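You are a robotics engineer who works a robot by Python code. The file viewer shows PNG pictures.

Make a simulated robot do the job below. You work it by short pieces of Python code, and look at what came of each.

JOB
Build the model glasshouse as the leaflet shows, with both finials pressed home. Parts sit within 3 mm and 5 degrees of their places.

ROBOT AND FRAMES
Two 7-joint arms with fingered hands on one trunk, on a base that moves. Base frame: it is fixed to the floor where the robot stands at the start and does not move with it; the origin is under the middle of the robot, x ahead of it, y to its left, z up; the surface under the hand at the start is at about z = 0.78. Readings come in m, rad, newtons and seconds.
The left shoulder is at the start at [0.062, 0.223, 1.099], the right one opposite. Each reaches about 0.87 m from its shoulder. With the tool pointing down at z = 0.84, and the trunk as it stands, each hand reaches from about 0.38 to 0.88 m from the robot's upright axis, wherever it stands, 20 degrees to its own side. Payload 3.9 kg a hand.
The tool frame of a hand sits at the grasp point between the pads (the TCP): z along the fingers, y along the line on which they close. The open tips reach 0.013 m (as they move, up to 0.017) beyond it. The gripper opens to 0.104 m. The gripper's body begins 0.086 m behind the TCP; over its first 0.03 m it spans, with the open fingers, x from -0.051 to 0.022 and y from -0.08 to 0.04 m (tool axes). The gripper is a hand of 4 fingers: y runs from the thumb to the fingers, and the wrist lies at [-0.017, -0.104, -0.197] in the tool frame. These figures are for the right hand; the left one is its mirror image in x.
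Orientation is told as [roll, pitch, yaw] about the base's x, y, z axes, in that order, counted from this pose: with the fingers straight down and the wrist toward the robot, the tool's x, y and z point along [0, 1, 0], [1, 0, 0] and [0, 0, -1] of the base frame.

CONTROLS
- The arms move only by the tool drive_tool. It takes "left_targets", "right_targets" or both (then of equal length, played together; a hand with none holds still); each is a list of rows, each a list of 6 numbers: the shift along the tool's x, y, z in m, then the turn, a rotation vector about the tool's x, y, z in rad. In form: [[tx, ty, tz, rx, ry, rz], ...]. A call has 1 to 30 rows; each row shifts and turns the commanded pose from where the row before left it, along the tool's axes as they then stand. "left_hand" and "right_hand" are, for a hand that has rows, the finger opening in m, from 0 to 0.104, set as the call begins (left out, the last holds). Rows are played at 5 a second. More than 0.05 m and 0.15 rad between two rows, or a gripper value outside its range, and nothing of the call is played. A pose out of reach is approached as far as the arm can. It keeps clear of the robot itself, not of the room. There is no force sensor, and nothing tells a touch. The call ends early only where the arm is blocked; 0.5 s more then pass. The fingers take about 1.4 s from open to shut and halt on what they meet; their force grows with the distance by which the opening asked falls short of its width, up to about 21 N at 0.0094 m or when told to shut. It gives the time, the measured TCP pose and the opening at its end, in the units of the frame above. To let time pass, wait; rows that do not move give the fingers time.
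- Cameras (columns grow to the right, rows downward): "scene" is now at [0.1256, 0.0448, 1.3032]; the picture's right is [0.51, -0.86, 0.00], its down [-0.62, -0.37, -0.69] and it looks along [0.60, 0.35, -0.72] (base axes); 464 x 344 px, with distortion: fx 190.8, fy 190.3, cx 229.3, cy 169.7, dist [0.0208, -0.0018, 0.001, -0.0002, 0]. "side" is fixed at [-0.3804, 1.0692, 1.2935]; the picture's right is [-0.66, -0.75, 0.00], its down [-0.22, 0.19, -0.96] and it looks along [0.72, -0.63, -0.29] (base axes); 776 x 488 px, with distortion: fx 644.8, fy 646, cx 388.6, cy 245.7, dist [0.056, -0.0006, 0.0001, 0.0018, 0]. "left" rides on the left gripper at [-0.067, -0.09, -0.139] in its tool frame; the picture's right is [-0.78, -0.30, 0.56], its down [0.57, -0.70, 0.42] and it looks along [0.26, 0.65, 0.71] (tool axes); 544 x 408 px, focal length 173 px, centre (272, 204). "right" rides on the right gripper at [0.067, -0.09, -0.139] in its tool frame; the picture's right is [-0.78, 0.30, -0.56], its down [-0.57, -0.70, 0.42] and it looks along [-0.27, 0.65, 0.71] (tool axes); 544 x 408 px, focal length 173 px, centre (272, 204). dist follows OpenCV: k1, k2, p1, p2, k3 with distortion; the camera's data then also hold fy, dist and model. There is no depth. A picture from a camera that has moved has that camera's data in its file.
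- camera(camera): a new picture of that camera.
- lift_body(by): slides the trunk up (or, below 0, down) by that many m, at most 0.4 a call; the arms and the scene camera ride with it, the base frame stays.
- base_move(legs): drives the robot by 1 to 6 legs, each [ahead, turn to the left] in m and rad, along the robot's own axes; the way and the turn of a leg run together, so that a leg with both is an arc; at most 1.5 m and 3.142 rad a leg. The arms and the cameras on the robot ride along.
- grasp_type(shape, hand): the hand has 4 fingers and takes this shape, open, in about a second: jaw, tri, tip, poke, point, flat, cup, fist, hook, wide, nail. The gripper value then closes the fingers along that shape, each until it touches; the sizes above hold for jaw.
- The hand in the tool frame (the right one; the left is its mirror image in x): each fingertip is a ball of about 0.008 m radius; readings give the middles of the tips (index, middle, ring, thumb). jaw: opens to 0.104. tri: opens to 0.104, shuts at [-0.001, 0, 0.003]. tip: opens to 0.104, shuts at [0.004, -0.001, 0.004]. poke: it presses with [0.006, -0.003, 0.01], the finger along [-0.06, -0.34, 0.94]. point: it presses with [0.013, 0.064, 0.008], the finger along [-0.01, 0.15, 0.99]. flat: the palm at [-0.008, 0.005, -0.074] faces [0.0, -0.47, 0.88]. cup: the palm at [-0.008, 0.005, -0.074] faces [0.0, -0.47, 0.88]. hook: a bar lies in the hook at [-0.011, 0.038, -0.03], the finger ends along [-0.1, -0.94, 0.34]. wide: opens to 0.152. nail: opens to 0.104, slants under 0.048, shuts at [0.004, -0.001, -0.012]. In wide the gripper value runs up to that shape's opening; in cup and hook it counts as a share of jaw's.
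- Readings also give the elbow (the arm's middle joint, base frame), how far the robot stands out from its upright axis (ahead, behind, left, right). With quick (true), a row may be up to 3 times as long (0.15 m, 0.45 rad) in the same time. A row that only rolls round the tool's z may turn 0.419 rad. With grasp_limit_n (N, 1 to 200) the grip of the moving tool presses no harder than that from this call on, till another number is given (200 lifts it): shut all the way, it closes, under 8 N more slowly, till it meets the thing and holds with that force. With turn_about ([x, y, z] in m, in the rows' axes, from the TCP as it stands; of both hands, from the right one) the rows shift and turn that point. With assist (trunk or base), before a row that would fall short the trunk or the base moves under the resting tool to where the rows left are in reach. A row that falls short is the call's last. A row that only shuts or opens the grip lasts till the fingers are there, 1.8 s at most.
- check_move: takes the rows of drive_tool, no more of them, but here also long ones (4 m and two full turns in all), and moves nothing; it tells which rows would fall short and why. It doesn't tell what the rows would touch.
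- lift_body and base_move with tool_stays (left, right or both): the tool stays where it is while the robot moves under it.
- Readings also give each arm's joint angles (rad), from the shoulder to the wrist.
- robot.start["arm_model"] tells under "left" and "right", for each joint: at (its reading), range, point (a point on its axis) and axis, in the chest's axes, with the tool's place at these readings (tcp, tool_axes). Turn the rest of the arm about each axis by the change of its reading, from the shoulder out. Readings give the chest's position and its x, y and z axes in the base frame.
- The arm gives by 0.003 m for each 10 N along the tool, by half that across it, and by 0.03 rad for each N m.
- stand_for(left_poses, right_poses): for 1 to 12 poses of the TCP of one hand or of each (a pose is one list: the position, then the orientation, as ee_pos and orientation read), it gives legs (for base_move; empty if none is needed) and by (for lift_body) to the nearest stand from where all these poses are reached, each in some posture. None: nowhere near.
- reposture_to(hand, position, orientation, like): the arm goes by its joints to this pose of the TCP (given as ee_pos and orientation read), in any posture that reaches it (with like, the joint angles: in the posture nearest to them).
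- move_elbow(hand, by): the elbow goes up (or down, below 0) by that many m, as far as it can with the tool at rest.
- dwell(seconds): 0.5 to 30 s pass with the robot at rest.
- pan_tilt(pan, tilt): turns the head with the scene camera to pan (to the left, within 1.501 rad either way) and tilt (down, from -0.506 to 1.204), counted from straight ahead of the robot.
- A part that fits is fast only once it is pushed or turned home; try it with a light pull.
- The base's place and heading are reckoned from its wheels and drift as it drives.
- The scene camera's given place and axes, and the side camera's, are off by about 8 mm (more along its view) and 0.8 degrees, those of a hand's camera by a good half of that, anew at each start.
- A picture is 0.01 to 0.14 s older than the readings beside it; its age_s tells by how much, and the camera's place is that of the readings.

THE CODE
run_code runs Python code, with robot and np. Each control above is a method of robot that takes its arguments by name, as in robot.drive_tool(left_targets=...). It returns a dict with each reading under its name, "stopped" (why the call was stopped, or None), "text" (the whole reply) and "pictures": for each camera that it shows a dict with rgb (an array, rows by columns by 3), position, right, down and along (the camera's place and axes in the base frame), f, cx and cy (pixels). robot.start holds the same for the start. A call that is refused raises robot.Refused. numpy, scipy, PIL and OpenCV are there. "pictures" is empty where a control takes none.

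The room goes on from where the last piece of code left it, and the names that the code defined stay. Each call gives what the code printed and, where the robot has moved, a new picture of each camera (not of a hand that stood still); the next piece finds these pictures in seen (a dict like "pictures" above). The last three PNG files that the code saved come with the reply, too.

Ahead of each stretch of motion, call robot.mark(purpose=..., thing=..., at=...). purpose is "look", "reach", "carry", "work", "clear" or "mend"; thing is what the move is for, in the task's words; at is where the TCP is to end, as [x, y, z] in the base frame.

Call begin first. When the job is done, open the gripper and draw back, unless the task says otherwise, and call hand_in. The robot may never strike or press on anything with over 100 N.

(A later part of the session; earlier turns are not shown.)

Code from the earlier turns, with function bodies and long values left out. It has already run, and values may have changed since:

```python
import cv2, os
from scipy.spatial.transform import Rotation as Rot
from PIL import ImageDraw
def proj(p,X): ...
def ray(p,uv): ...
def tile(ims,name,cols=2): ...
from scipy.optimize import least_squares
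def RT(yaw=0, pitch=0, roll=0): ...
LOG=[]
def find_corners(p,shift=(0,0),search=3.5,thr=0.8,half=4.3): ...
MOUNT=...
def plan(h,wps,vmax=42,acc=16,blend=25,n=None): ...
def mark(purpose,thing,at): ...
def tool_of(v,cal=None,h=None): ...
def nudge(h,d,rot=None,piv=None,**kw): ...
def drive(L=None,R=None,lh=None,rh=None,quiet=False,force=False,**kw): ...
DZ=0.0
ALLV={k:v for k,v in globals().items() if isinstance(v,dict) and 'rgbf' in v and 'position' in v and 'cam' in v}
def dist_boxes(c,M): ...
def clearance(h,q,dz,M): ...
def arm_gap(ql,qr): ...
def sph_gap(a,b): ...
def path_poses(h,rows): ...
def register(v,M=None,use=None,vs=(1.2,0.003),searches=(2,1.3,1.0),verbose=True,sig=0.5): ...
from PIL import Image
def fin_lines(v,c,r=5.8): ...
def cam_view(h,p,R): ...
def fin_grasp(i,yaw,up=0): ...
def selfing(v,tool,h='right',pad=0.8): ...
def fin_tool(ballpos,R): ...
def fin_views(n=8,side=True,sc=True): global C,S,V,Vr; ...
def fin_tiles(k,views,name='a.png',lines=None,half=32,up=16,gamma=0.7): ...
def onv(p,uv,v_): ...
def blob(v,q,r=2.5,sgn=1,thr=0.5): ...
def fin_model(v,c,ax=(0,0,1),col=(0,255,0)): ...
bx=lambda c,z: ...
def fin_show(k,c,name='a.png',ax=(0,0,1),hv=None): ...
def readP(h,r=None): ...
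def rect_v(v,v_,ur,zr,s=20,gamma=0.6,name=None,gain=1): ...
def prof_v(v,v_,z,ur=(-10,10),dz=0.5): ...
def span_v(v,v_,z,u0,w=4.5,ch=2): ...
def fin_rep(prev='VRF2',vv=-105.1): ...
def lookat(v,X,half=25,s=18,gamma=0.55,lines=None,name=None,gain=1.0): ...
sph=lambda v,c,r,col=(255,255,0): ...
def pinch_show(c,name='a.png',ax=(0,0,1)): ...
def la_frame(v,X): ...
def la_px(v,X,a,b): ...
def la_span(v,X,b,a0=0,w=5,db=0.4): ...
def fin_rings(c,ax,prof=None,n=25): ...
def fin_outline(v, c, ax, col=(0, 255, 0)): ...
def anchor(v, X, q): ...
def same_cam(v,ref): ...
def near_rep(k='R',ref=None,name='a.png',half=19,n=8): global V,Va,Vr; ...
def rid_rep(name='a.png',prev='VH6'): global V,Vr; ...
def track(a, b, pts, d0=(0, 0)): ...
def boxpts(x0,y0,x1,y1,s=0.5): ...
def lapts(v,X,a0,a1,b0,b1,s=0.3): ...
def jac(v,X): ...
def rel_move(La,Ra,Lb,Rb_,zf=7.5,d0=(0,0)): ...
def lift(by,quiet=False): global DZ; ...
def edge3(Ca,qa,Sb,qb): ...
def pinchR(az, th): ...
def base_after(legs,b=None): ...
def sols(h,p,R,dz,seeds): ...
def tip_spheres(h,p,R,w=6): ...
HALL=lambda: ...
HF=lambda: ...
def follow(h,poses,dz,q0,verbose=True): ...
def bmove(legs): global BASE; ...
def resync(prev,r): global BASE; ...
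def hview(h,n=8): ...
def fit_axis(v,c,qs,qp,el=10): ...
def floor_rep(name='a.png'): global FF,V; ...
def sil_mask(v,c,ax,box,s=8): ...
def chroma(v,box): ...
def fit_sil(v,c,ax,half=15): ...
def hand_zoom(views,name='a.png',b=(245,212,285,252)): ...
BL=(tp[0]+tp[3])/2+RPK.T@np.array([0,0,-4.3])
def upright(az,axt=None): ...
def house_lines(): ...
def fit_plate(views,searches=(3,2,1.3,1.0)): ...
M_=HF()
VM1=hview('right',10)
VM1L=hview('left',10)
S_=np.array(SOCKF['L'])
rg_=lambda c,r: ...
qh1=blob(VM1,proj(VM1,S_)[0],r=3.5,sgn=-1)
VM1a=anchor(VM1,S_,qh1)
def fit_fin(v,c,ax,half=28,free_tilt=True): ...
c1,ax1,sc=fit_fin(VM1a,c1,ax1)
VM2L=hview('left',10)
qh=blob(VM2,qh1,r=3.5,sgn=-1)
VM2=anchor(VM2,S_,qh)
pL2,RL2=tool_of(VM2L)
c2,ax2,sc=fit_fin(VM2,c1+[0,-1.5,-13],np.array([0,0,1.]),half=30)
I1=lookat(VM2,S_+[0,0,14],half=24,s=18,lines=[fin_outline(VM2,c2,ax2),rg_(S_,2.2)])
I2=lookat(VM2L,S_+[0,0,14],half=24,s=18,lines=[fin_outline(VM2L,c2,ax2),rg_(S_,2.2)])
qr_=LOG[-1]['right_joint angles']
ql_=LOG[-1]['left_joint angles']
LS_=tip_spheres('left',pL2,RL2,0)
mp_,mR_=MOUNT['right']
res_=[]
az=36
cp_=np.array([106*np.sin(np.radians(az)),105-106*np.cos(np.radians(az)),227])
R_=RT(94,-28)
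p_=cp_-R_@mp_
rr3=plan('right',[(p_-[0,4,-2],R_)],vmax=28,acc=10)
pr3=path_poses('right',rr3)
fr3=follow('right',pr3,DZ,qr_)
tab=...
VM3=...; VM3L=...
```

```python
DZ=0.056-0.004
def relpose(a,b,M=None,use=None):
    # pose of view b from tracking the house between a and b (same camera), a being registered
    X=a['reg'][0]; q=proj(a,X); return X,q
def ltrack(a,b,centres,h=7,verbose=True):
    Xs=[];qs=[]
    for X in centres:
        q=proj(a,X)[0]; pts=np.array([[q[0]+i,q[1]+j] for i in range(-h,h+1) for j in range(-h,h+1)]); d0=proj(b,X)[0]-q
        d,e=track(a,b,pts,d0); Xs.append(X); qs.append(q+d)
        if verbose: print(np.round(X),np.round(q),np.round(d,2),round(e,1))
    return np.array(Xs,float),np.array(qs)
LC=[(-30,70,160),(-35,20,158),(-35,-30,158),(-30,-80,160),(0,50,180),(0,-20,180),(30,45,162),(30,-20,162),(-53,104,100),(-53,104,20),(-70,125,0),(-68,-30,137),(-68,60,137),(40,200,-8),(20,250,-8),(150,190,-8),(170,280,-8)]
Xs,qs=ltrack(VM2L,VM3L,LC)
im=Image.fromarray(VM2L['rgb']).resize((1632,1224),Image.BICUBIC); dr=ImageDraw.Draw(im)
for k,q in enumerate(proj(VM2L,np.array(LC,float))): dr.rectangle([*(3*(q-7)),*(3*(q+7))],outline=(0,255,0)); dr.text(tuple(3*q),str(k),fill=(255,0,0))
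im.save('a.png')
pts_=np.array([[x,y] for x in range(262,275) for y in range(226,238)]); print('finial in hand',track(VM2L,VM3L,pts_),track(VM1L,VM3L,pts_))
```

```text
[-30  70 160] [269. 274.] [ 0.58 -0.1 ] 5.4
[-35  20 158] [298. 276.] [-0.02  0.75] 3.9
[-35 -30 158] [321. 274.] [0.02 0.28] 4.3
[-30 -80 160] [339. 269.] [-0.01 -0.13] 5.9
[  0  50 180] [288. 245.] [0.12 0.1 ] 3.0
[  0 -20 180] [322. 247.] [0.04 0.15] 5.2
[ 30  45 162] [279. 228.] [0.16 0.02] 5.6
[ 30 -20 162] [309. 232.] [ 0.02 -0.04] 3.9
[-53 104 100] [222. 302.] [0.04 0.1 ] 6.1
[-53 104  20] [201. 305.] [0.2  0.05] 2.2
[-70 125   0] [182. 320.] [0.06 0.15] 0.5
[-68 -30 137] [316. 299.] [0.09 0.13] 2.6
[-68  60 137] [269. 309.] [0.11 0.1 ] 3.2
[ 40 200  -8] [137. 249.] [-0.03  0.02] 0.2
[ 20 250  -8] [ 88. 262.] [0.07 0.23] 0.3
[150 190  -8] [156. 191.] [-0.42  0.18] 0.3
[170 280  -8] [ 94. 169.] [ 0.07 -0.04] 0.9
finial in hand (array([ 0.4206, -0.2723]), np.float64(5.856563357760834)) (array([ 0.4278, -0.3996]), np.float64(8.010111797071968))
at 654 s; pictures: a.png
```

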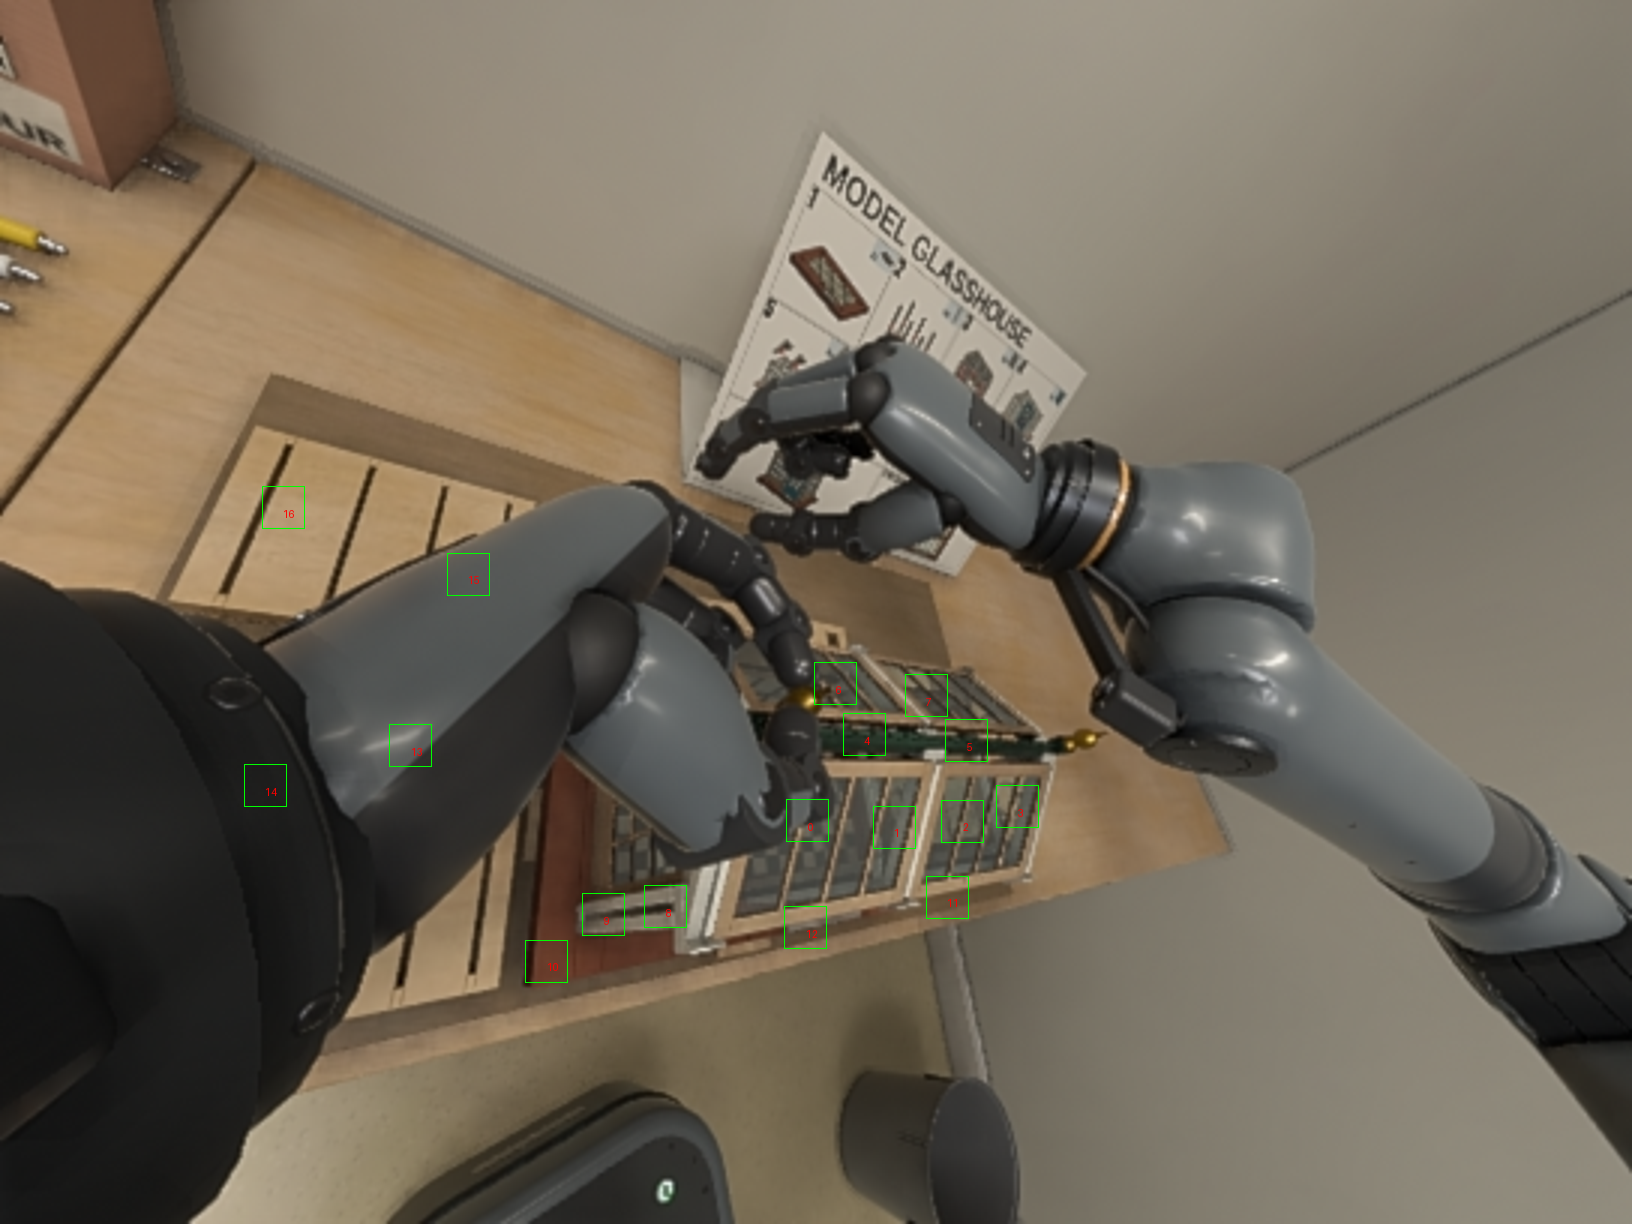

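```python
hand_zoom([VK15,VM1L,VM2L,VM3L],'a.png',b=(252,215,284,255))
for nm,bx_ in (('index',(258,214,270,227)),('thumb',(258,238,272,250)),('ball',(262,229,272,236))):
    pts_=np.array([[x,y] for x in range(bx_[0],bx_[2]) for y in range(bx_[1],bx_[3])]); print(nm,track(VM2L,VM3L,pts_),track(VM1L,VM2L,pts_))
```

```text
Traceback (most recent call last):
  File "code388", line 1, in <module>
    hand_zoom([VK15,VM1L,VM2L,VM3L],'a.png',b=(252,215,284,255))
               ^^^^
NameError: name 'VK15' is not defined
at 654 s; pictures: none, as the robot has not moved
```

```python
hand_zoom([ALLV['VK15'],VM1L,VM2L,VM3L],'a.png',b=(252,215,284,255))
for nm,bx_ in (('index',(258,214,270,227)),('thumb',(258,238,272,250)),('ball',(262,229,272,236))):
    pts_=np.array([[x,y] for x in range(bx_[0],bx_[2]) for y in range(bx_[1],bx_[3])]); print(nm,track(VM2L,VM3L,pts_),track(VM1L,VM2L,pts_))
```

```text
index (array([-0.0274,  0.0056]), np.float64(0.5518243712093409)) (array([-0.0393, -0.0612]), np.float64(1.9610439803005113))
thumb (array([ 0.8429, -0.2856]), np.float64(4.277016097861281)) (array([ 0.0306, -0.0396]), np.float64(1.0761003257347816))
ball (array([ 0.467 , -0.3721]), np.float64(5.688018509263969)) (array([-0.0369, -0.0636]), np.float64(3.598656988590482))
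at 654 s; pictures: a.png
```

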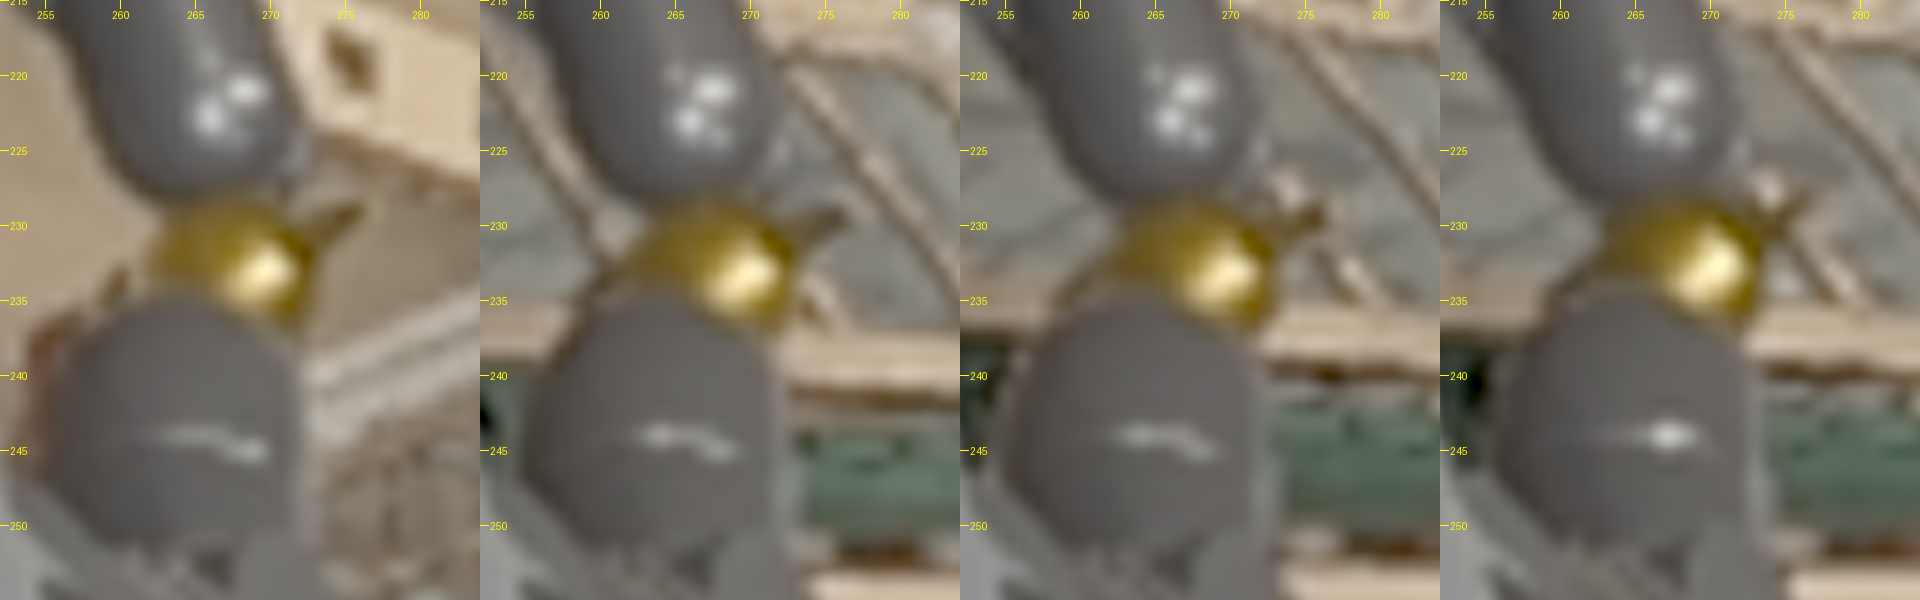

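```python
qh3=blob(VM3,la_px(VM3,S_,-0.85,0.75),r=4.5,sgn=-1); VM3=anchor(VM3,S_,qh3); print(qh3)
def fit_fin2(v,c,ax,parts=((-18,-9),(7,15)),half=42,lo=0.15,hi=0.38):
    # silhouette fit on the stem/collar and spike only
    from scipy.optimize import minimize
    q=proj(v,c)[0]; box=(int(q[0])-half,max(int(q[1])-half,0),int(q[0])+half,int(q[1])+half); ch=np.clip(chroma(v,box),lo,hi); d,e1,e2,L=la_frame(v,c)
    w=cv2.dilate((sil_mask(v,c,ax,box)>0.1).astype(np.uint8),np.ones((5,5),np.uint8))>0
    yy,xx=np.mgrid[box[1]:box[3],box[0]:box[2]]; D=ray(v,np.c_[xx.ravel(),yy.ravel()]); b=((D*(L/(D@d))[:,None])@e2).reshape(xx.shape)/e2[2]
    w&=np.any([(b>p0-2)&(b<p1+1) for p0,p1 in parts],0)
    def par(x): 
        a=ax+x[2]*0.05*e1; return c+x[0]*e1+x[1]*e2,a/np.linalg.norm(a)
    def cost(x):
        m=sil_mask(v,*par(x),box); return -np.corrcoef(m[w],ch[w])[0,1]
    r_=minimize(cost,[0,0,0],method='Nelder-Mead',options={'initial_simplex':np.r_[np.zeros((1,3)),0.6*np.eye(3)],'xatol':0.02,'fatol':1e-5}); return par(r_.x)+(-r_.fun,)
c3,ax3,sc=fit_fin2(VM3,np.array([1.3,103.3,208.8]),np.array([0,0,1.])); print(np.round(c3,2),np.round(ax3,3),sc)
c2b,ax2b,sc=fit_fin2(VM2,np.array([1.2,103.5,208.6]),np.array([0,0,1.])); print(np.round(c2b,2),np.round(ax2b,3),sc)
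q2=proj(VM2,c2b)[0]; q3=proj(VM3,c3)[0]
def res(x):
    c,d=x[:3],x[3:]; return np.r_[(proj(VM2,c-d)[0]-q2)/0.2,(proj(VM3,c)[0]-q3)/0.2,(proj(VM2L,c)[0]-proj(VM2L,c-d)[0]-np.array([0.45-0.08,-0.35-0.1]))/0.2,d/0.6]
r_=least_squares(res,np.r_[c3,0,0,0]); print(np.round(r_.x,2),np.round(r_.fun,1)); print(np.round(np.sqrt(np.diag(np.linalg.inv(r_.jac.T@r_.jac))),2))
c3=r_.x[:3]
I1=lookat(VM3,S_+[0,0,14],half=26,s=18,lines=[fin_outline(VM3,c3,ax3),rg_(S_,2.2),bx(S_-[0,1,0],186.4)]); I2=lookat(VM3L,S_+[0,0,14],half=26,s=18,lines=[fin_outline(VM3L,c3,ax3),rg_(S_,2.2)])
tile([I1,I2],'a.png',2)
```

```text
[128.3402 118.5601]
[  1.58 103.46 208.63] [0.006 0.004 1.   ] 0.8876910512880726
[  1.29 103.54 208.72] [-0.009  0.     1.   ] 0.8588734634785004
[  1.71 103.27 208.68   0.42  -0.43   0.04] [-0.1  0.1  0.1 -0.1 -0.2  0.3  0.7 -0.7  0.1]
[0.22 0.35 0.11 0.21 0.21 0.14]
at 654 s; pictures: a.png
```

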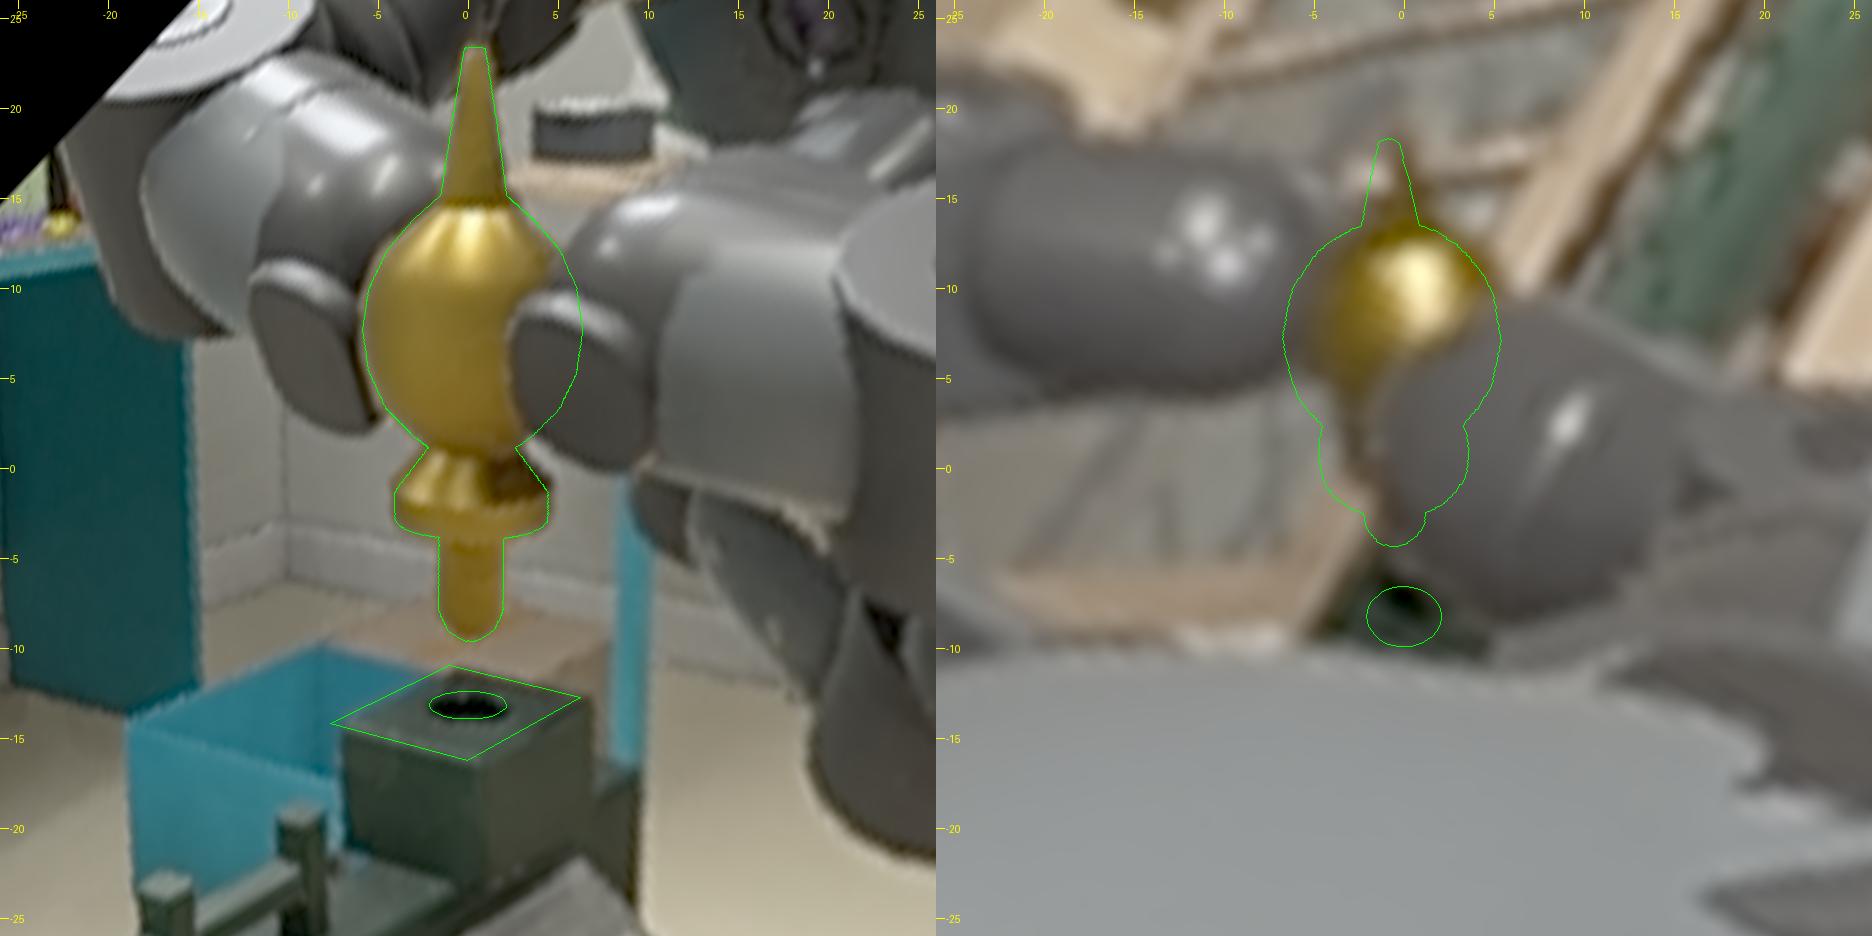

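```python
C3=c3.copy()
LC2=[(-40,45,153),(-35,20,158),(-35,-30,158),(-30,-80,160),(0,50,180),(0,20,180),(0,-20,180),(0,-60,180),(25,25,165),(30,-20,162),(-53,104,100),(-53,104,20),(-66,104,137),(-68,-30,137),(-68,60,137),(-68,0,137),(170,280,-8),(-50,160,-8),(-50,200,-8),(0,-105,197)]
BALLP=np.array([[x,y] for x in range(263,273) for y in range(229,236)])
def lstate(b,ref=None,verbose=False):
    a=VM3L if ref is None else ref
    Xs,qs=ltrack(a,b,LC2,verbose=verbose)
    def mk(d):
        u=dict(a); dR=Rot.from_rotvec(d[3:]).as_matrix(); u['position']=C3+dR@(a['position']-C3)+d[:3]
        for k in ('right','down','along'): u[k]=dR@a[k]
        return u
    r_=least_squares(lambda d:np.r_[((proj(mk(d),Xs)-qs)/0.2).ravel(),d[3:]/0.02],np.zeros(6),loss='soft_l1',x_scale=[1,1,1,.005,.005,.005]); u=mk(r_.x)
    db,e=track(a,b,BALLP); return u,r_.x,db,np.median(np.abs(r_.fun[:-3]))*0.2
def fstate(name='a.png',guess=None):
    global VN,VNL
    VN=same_cam(hview('right',12),VM3); VNL=hview('left',10)
    pts=np.array([[x,y] for x in range(108,136) for y in range(124,140)]); dh,e=track(VM3,VN,pts)
    u,d,db,med=lstate(VNL); print('block shift px',np.round(dh,2),'left hand',np.round(d[:3],2),np.round(d[3:]*1000,1),'med %.2f'%med,'ball in hand px',np.round(db,2))
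    cg=C3+d[:3]; c,ax,sc=fit_fin2(VN,cg,np.array([0,0,1.]),parts=((max(-18,187.5-cg[2]+2),-9),(7,15))); qr=proj(VN,c)[0]; ql=proj(VM3L,C3)[0]+db
    r_=least_squares(lambda c:np.r_[(proj(VN,c)[0]-qr)/0.15,(proj(u,c)[0]-ql)/0.25],cg); c=r_.x
    print('ball',np.round(c,2),'tip-hole',np.round(c-17.4*ax-S_,2),'tilt seen %.1f'%np.degrees(ax@la_frame(VN,c)[1]),np.round(r_.fun,1),round(sc,2))
    u['rgbf']=VNL['rgbf']
    tile([lookat(VN,S_+[0,0,10],half=24,s=19,lines=[fin_outline(VN,c,ax),rg_(S_,2.2)]),lookat(u,S_+[0,0,10],half=24,s=19,lines=[rg_(S_,2.2)])],name,2); return c,ax
mark('carry','left finial',pL2+[-1.6,1.8,-2.5])
r=nudge('left',[-1.6,1.8,-2.3],vmax=2,acc=2)
c4,ax4=fstate()
```

```text
t 654.9 stopped None chest z 1.1508
  left cmd [ -1.5  98.  202.5] read-cmd [-0.7  0.5 -5. ] mrad [-7. -8. -4.] grip 0.0056 q [ 0.63  1.11 -0.55  1.95  1.84 -0.78  1.02]
  right cmd [119.5 164.2 148. ] read-cmd [-0.2  5.  -0.5] mrad [ 2. -2.  1.] grip 0.0269 q [ 1.33  0.29 -0.83  0.74  2.05 -0.99 -1.12]
block shift px [2.35 0.6 ] left hand [-2.76  2.09 -3.03] [-2.  -3.   1.4] med 0.21 ball in hand px [ 0.01 -0.  ]
ball [ -0.47 105.89 205.73] tip-hole [-0.72  0.69  1.93] tilt seen 0.6 [-0.5 -0.3 -1.9 -2.5] 0.93
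at 655 s; pictures: scene, left, side, a.png
```

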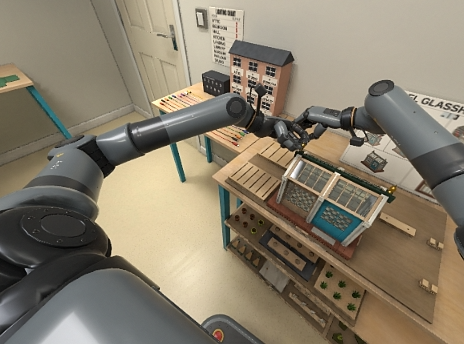

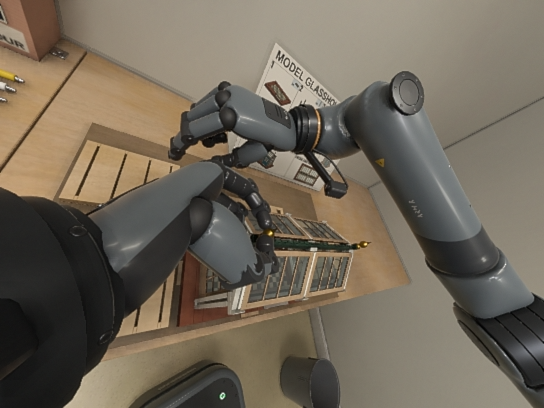

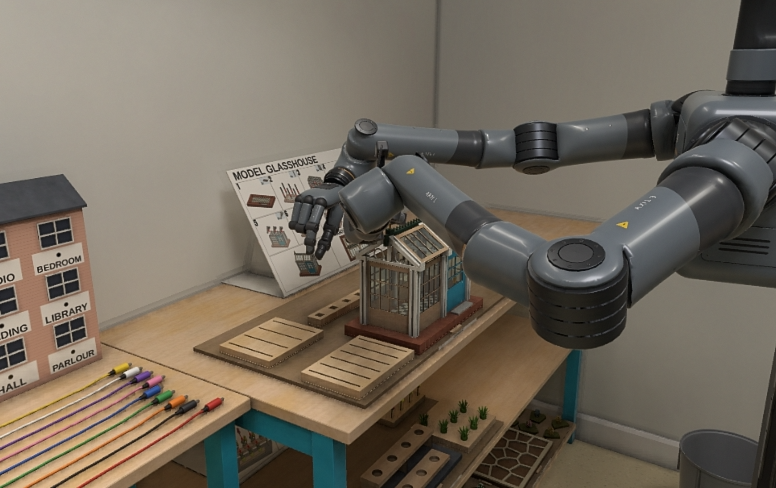

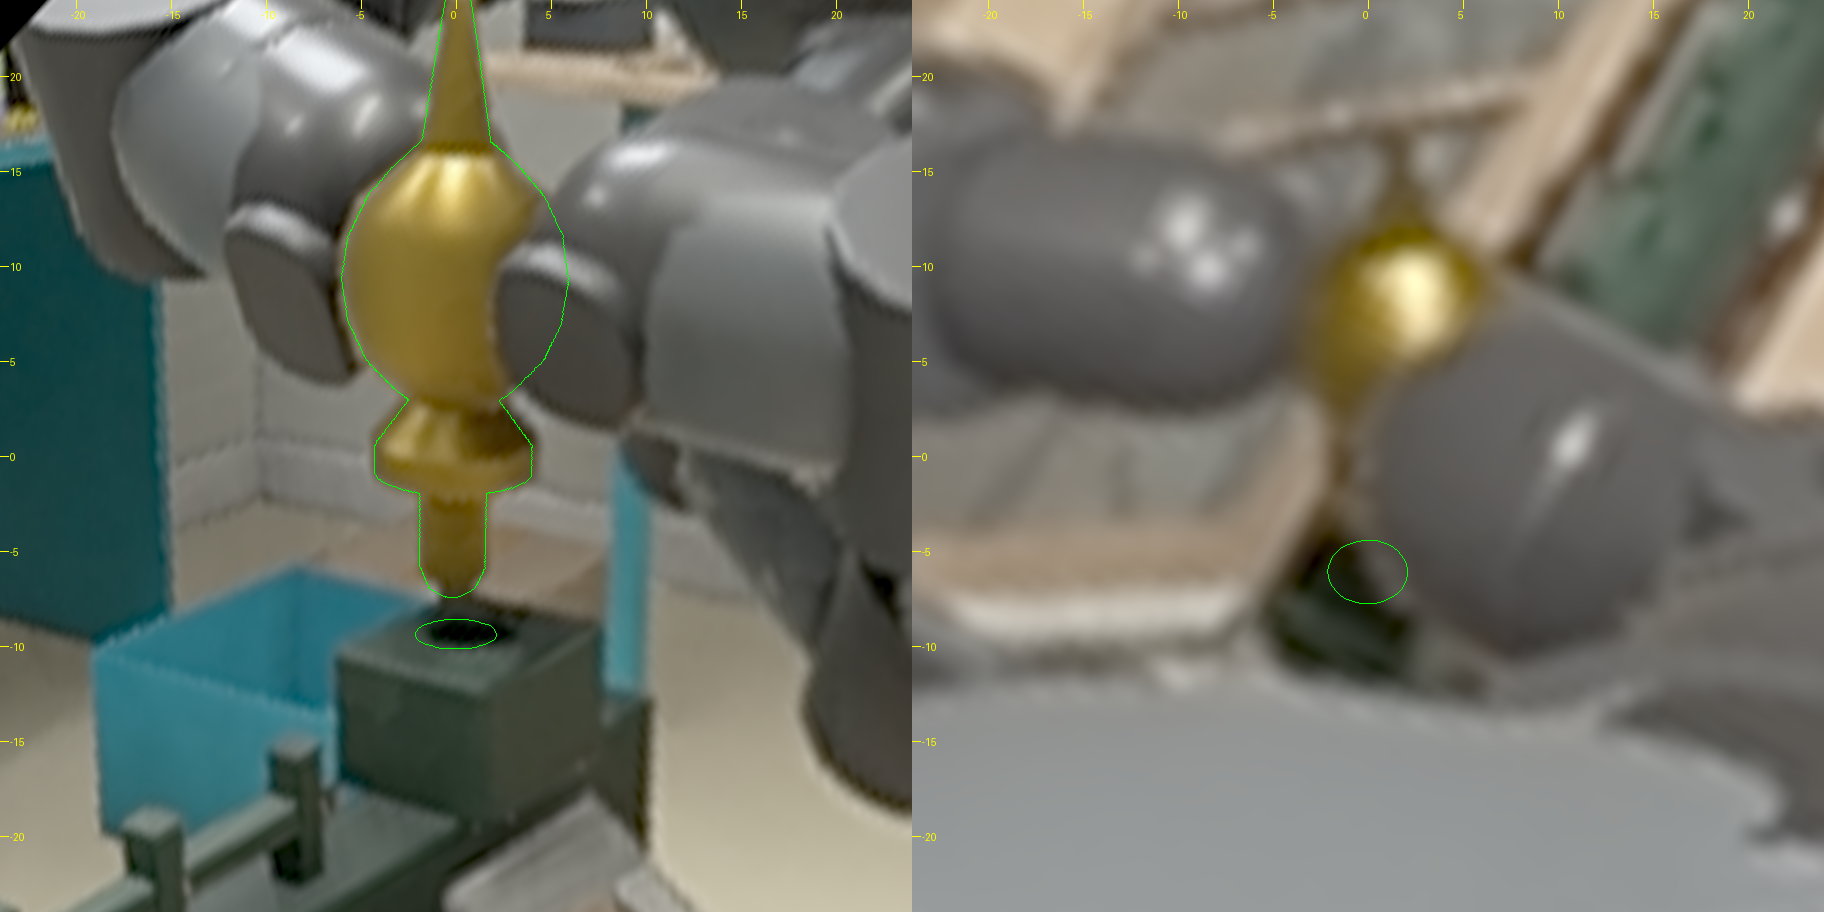

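```python
qh4=blob(VN,qh3+[1.5,0.5],r=4.5,sgn=-1); print(qh4-qh3)
def polypts(v,Xs):
    q=proj(v,np.array(Xs,float)); m=np.zeros((408,544),np.uint8); cv2.fillConvexPoly(m,cv2.convexHull(np.round(q).astype(np.int32)),1); yy,xx=np.nonzero(m); return np.c_[xx,yy]
BLKP=polypts(VM3,[la_X for la_X in [S_+a*la_frame(VM3,S_)[1]+b*la_frame(VM3,S_)[2] for a,b in ((-9,-1.5),(5,-2),(8,-3),(8,-10),(-9,-10))]])
print(track(VM3,VN,BLKP,(1.5,0.5)))
def fstate(name='a.png',new=True):
    global VN,VNL
    if new: VN=hview('right',12); VNL=hview('left',10)
    VN=same_cam(VN,VM3); dh,e=track(VM3,VN,BLKP,(1.0,0.3)); VN=anchor(VN,S_,qh3+dh)
    u,d,db,med=lstate(VNL); print('block shift px',np.round(dh,2),round(e,1),'left hand',np.round(d[:3],2),np.round(d[3:]*1000,1),'med %.2f'%med,'ball in hand px',np.round(db,2))
    cg=C3+d[:3]; c,ax,sc=fit_fin2(VN,cg,np.array([0,0,1.]),parts=((max(-18,187.5-cg[2]+2),-9),(7,15))); qr=proj(VN,c)[0]; ql=proj(VM3L,C3)[0]+db
    r_=least_squares(lambda c:np.r_[(proj(VN,c)[0]-qr)/0.15,(proj(u,c)[0]-ql)/0.25],cg); c=r_.x
    print('ball',np.round(c,2),'tip-hole',np.round(c-17.4*ax-S_,2),'tilt seen %.1f'%np.degrees(ax@la_frame(VN,c)[1]),np.round(r_.fun,1),round(sc,2))
    u['rgbf']=VNL['rgbf']
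    tile([lookat(VN,S_+[0,0,10],half=24,s=19,lines=[fin_outline(VN,c,ax),rg_(S_,2.2)]),lookat(u,S_+[0,0,10],half=24,s=19,lines=[rg_(S_,2.2)])],name,2); return c,ax
c4,ax4=fstate(new=False)
```

```text
[1.5576 0.1108]
(array([2.2311, 0.6495]), np.float64(3.0374379344037776))
block shift px [2.23 0.65] 3.0 left hand [-2.76  2.09 -3.03] [-2.  -3.   1.4] med 0.21 ball in hand px [ 0.01 -0.  ]
ball [ -1.04 105.31 205.62] tip-hole [-1.28  0.11  1.82] tilt seen 0.6 [0. 0. 0. 0.] 0.91
at 655 s; pictures: a.png
```

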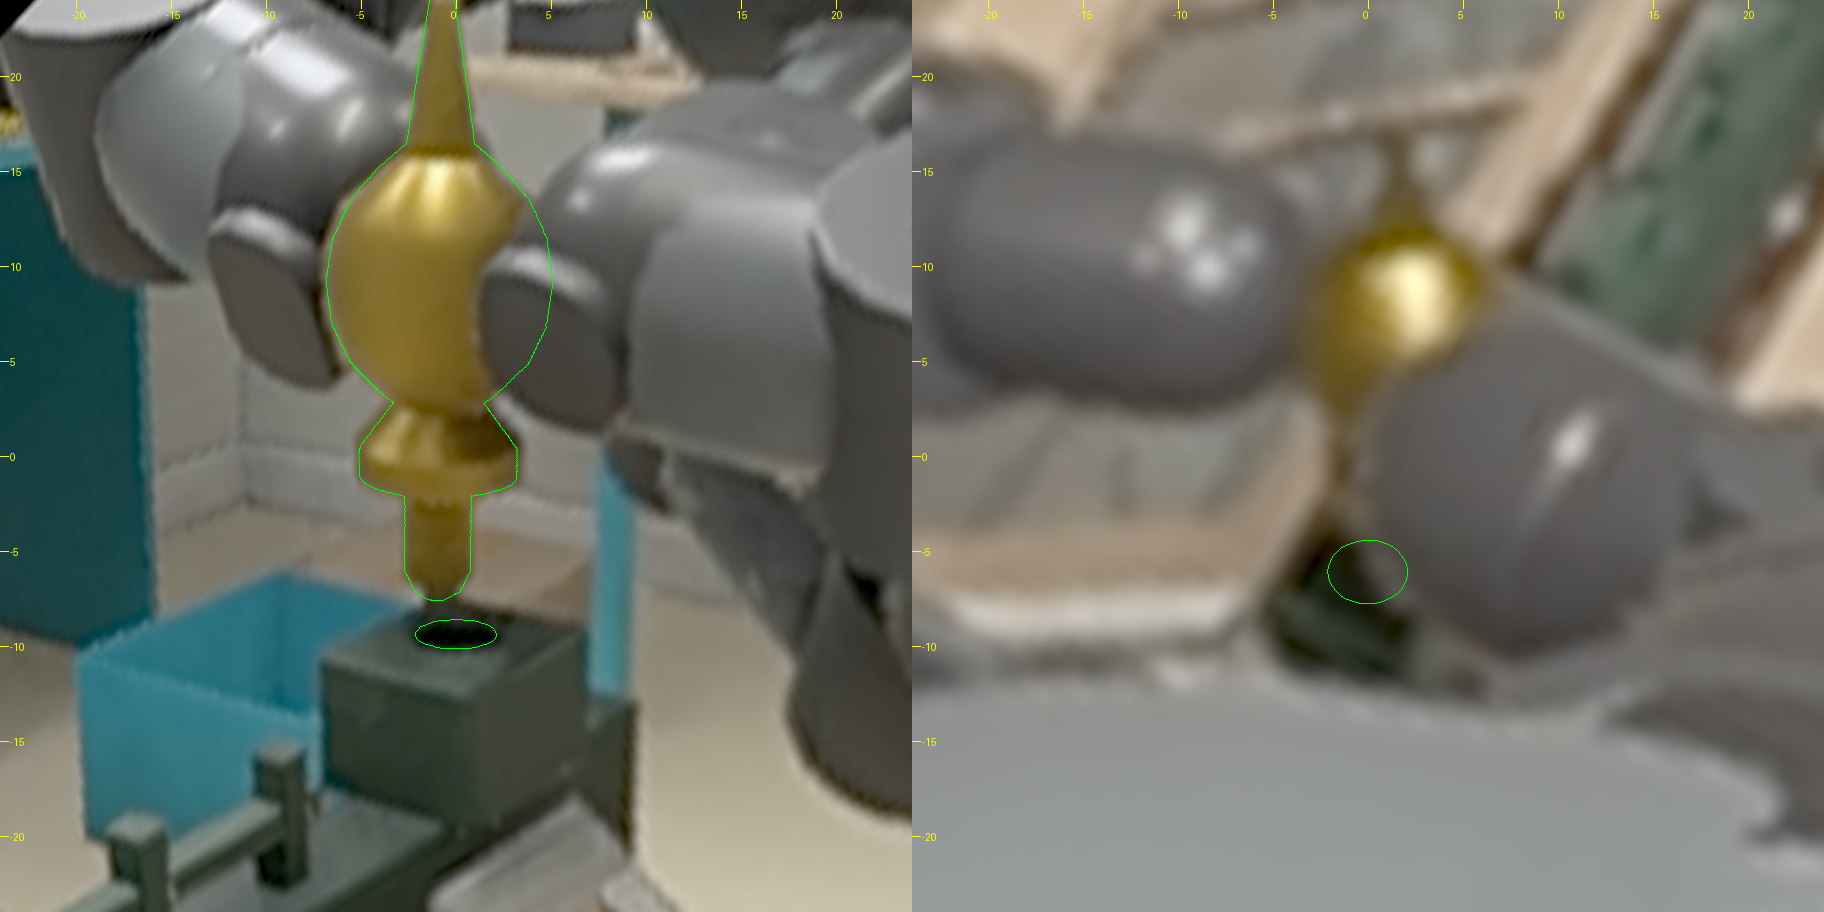

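```python
r=nudge('left',[1.1,0,-0.6],vmax=1,acc=1,quiet=True)
c5,ax5=fstate()
```

```text
block shift px [1.64 0.08] 3.1 left hand [-1.22  1.62 -2.51] [ 0.  -0.9  1.3] med 0.12 ball in hand px [ 0.01 -0.  ]
ball [  0.57 105.05 206.27] tip-hole [ 0.3  -0.16  2.47] tilt seen 0.7 [-0.1 -0.1 -0.4 -0.5] 0.91
at 656 s; pictures: scene, side, a.png
```

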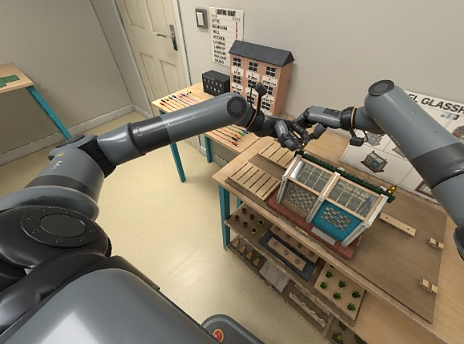

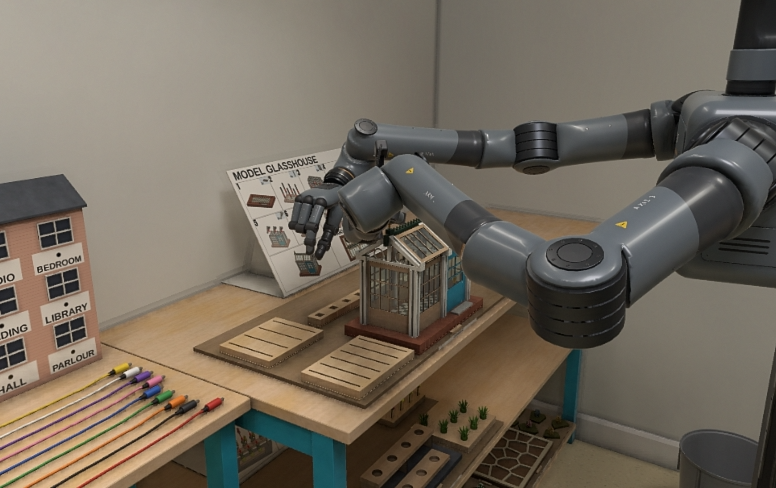

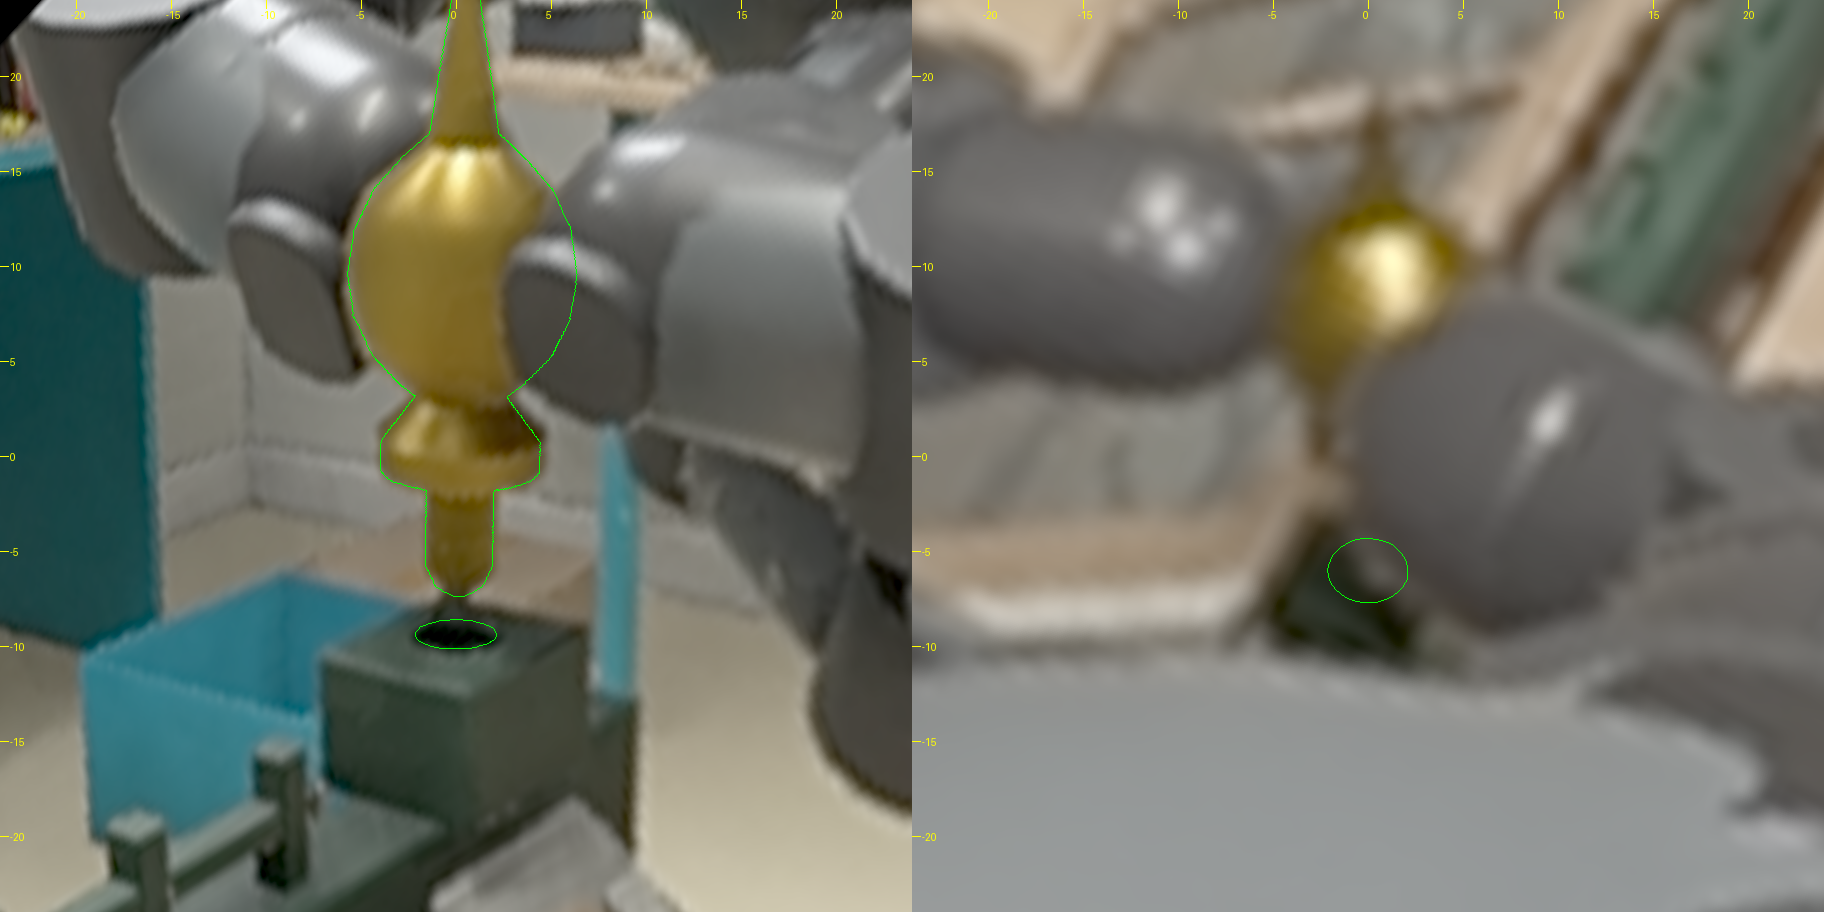

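```python
def fstate(name='a.png',new=True,dz=0):
    global VN,VNL
    if new: VN=hview('right',12); VNL=hview('left',10)
    VN=same_cam(VN,VM3); VN['position']=VN['position']+[0,0,dz]; d0=proj(VN,S_-[0,0,4])[0]-proj(VM3,S_-[0,0,4])[0]
    dh,e=track(VM3,VN,BLKP,d0+[1.5,0.3]); Xb=S_+la_frame(VM3,S_)[2]*-6-la_frame(VM3,S_)[0]*5; VN=anchor(VN,Xb,proj(VM3,Xb)[0]+dh)
    u,d,db,med=lstate(VNL); print('block shift px',np.round(dh-d0,2),round(e,1),'left hand',np.round(d[:3],2),np.round(d[3:]*1000,1),'med %.2f'%med,'ball in hand px',np.round(db,2))
    cg=C3+d[:3]; c,ax,sc=fit_fin2(VN,cg,np.array([0,0,1.]),parts=((max(-18,187.5-cg[2]+2),-7),(7,15))); qr=proj(VN,c)[0]; ql=proj(VM3L,C3)[0]+db
    r_=least_squares(lambda c:np.r_[(proj(VN,c)[0]-qr)/0.15,(proj(u,c)[0]-ql)/0.25],cg); c=r_.x
    print('ball',np.round(c,2),'tip-hole',np.round(c-17.4*ax-S_,2),'tilt seen %.1f'%np.degrees(ax@la_frame(VN,c)[1]),np.round(r_.fun,1),round(sc,2))
    u['rgbf']=VNL['rgbf']
    tile([lookat(VN,S_+[0,0,6],half=24,s=19,lines=[fin_outline(VN,c,ax),rg_(S_,2.2)]),lookat(u,S_+[0,0,10],half=24,s=19,lines=[rg_(S_,2.2)])],name,2); return c,ax
mark('work','left finial',pL2+[-0.5,1.8,-7])
r=lift(-4.5)
c6,ax6=fstate(dz=-4.5)
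```

```text
t 656.8 stopped None chest z 1.1508
  left cmd [ -0.4  98.  197.4] read-cmd [ 0.5  0.9 -3.3] mrad [ -3. -11.  -3.] grip 0.0055 q [ 0.63  1.1  -0.55  1.94  1.83 -0.77  1.01]
  right cmd [119.5 164.2 143.5] read-cmd [-0.9  3.7 -1.8] mrad [ 4. -2.  1.] grip 0.0269 q [ 1.33  0.28 -0.83  0.72  2.05 -1.   -1.13]
block shift px [ 2.97 -1.36] 7.7 left hand [-0.28  0.49 -6.69] [6.4 2.4 0.2] med 0.17 ball in hand px [ 2.52 -0.13]
ball [  1.28 101.8  203.46] tip-hole [ 2.07 -2.69 -0.31] tilt seen -3.6 [-0.  -0.  -0.1 -0.2] 0.93
at 657 s; pictures: scene, right, left, side, a.png
```

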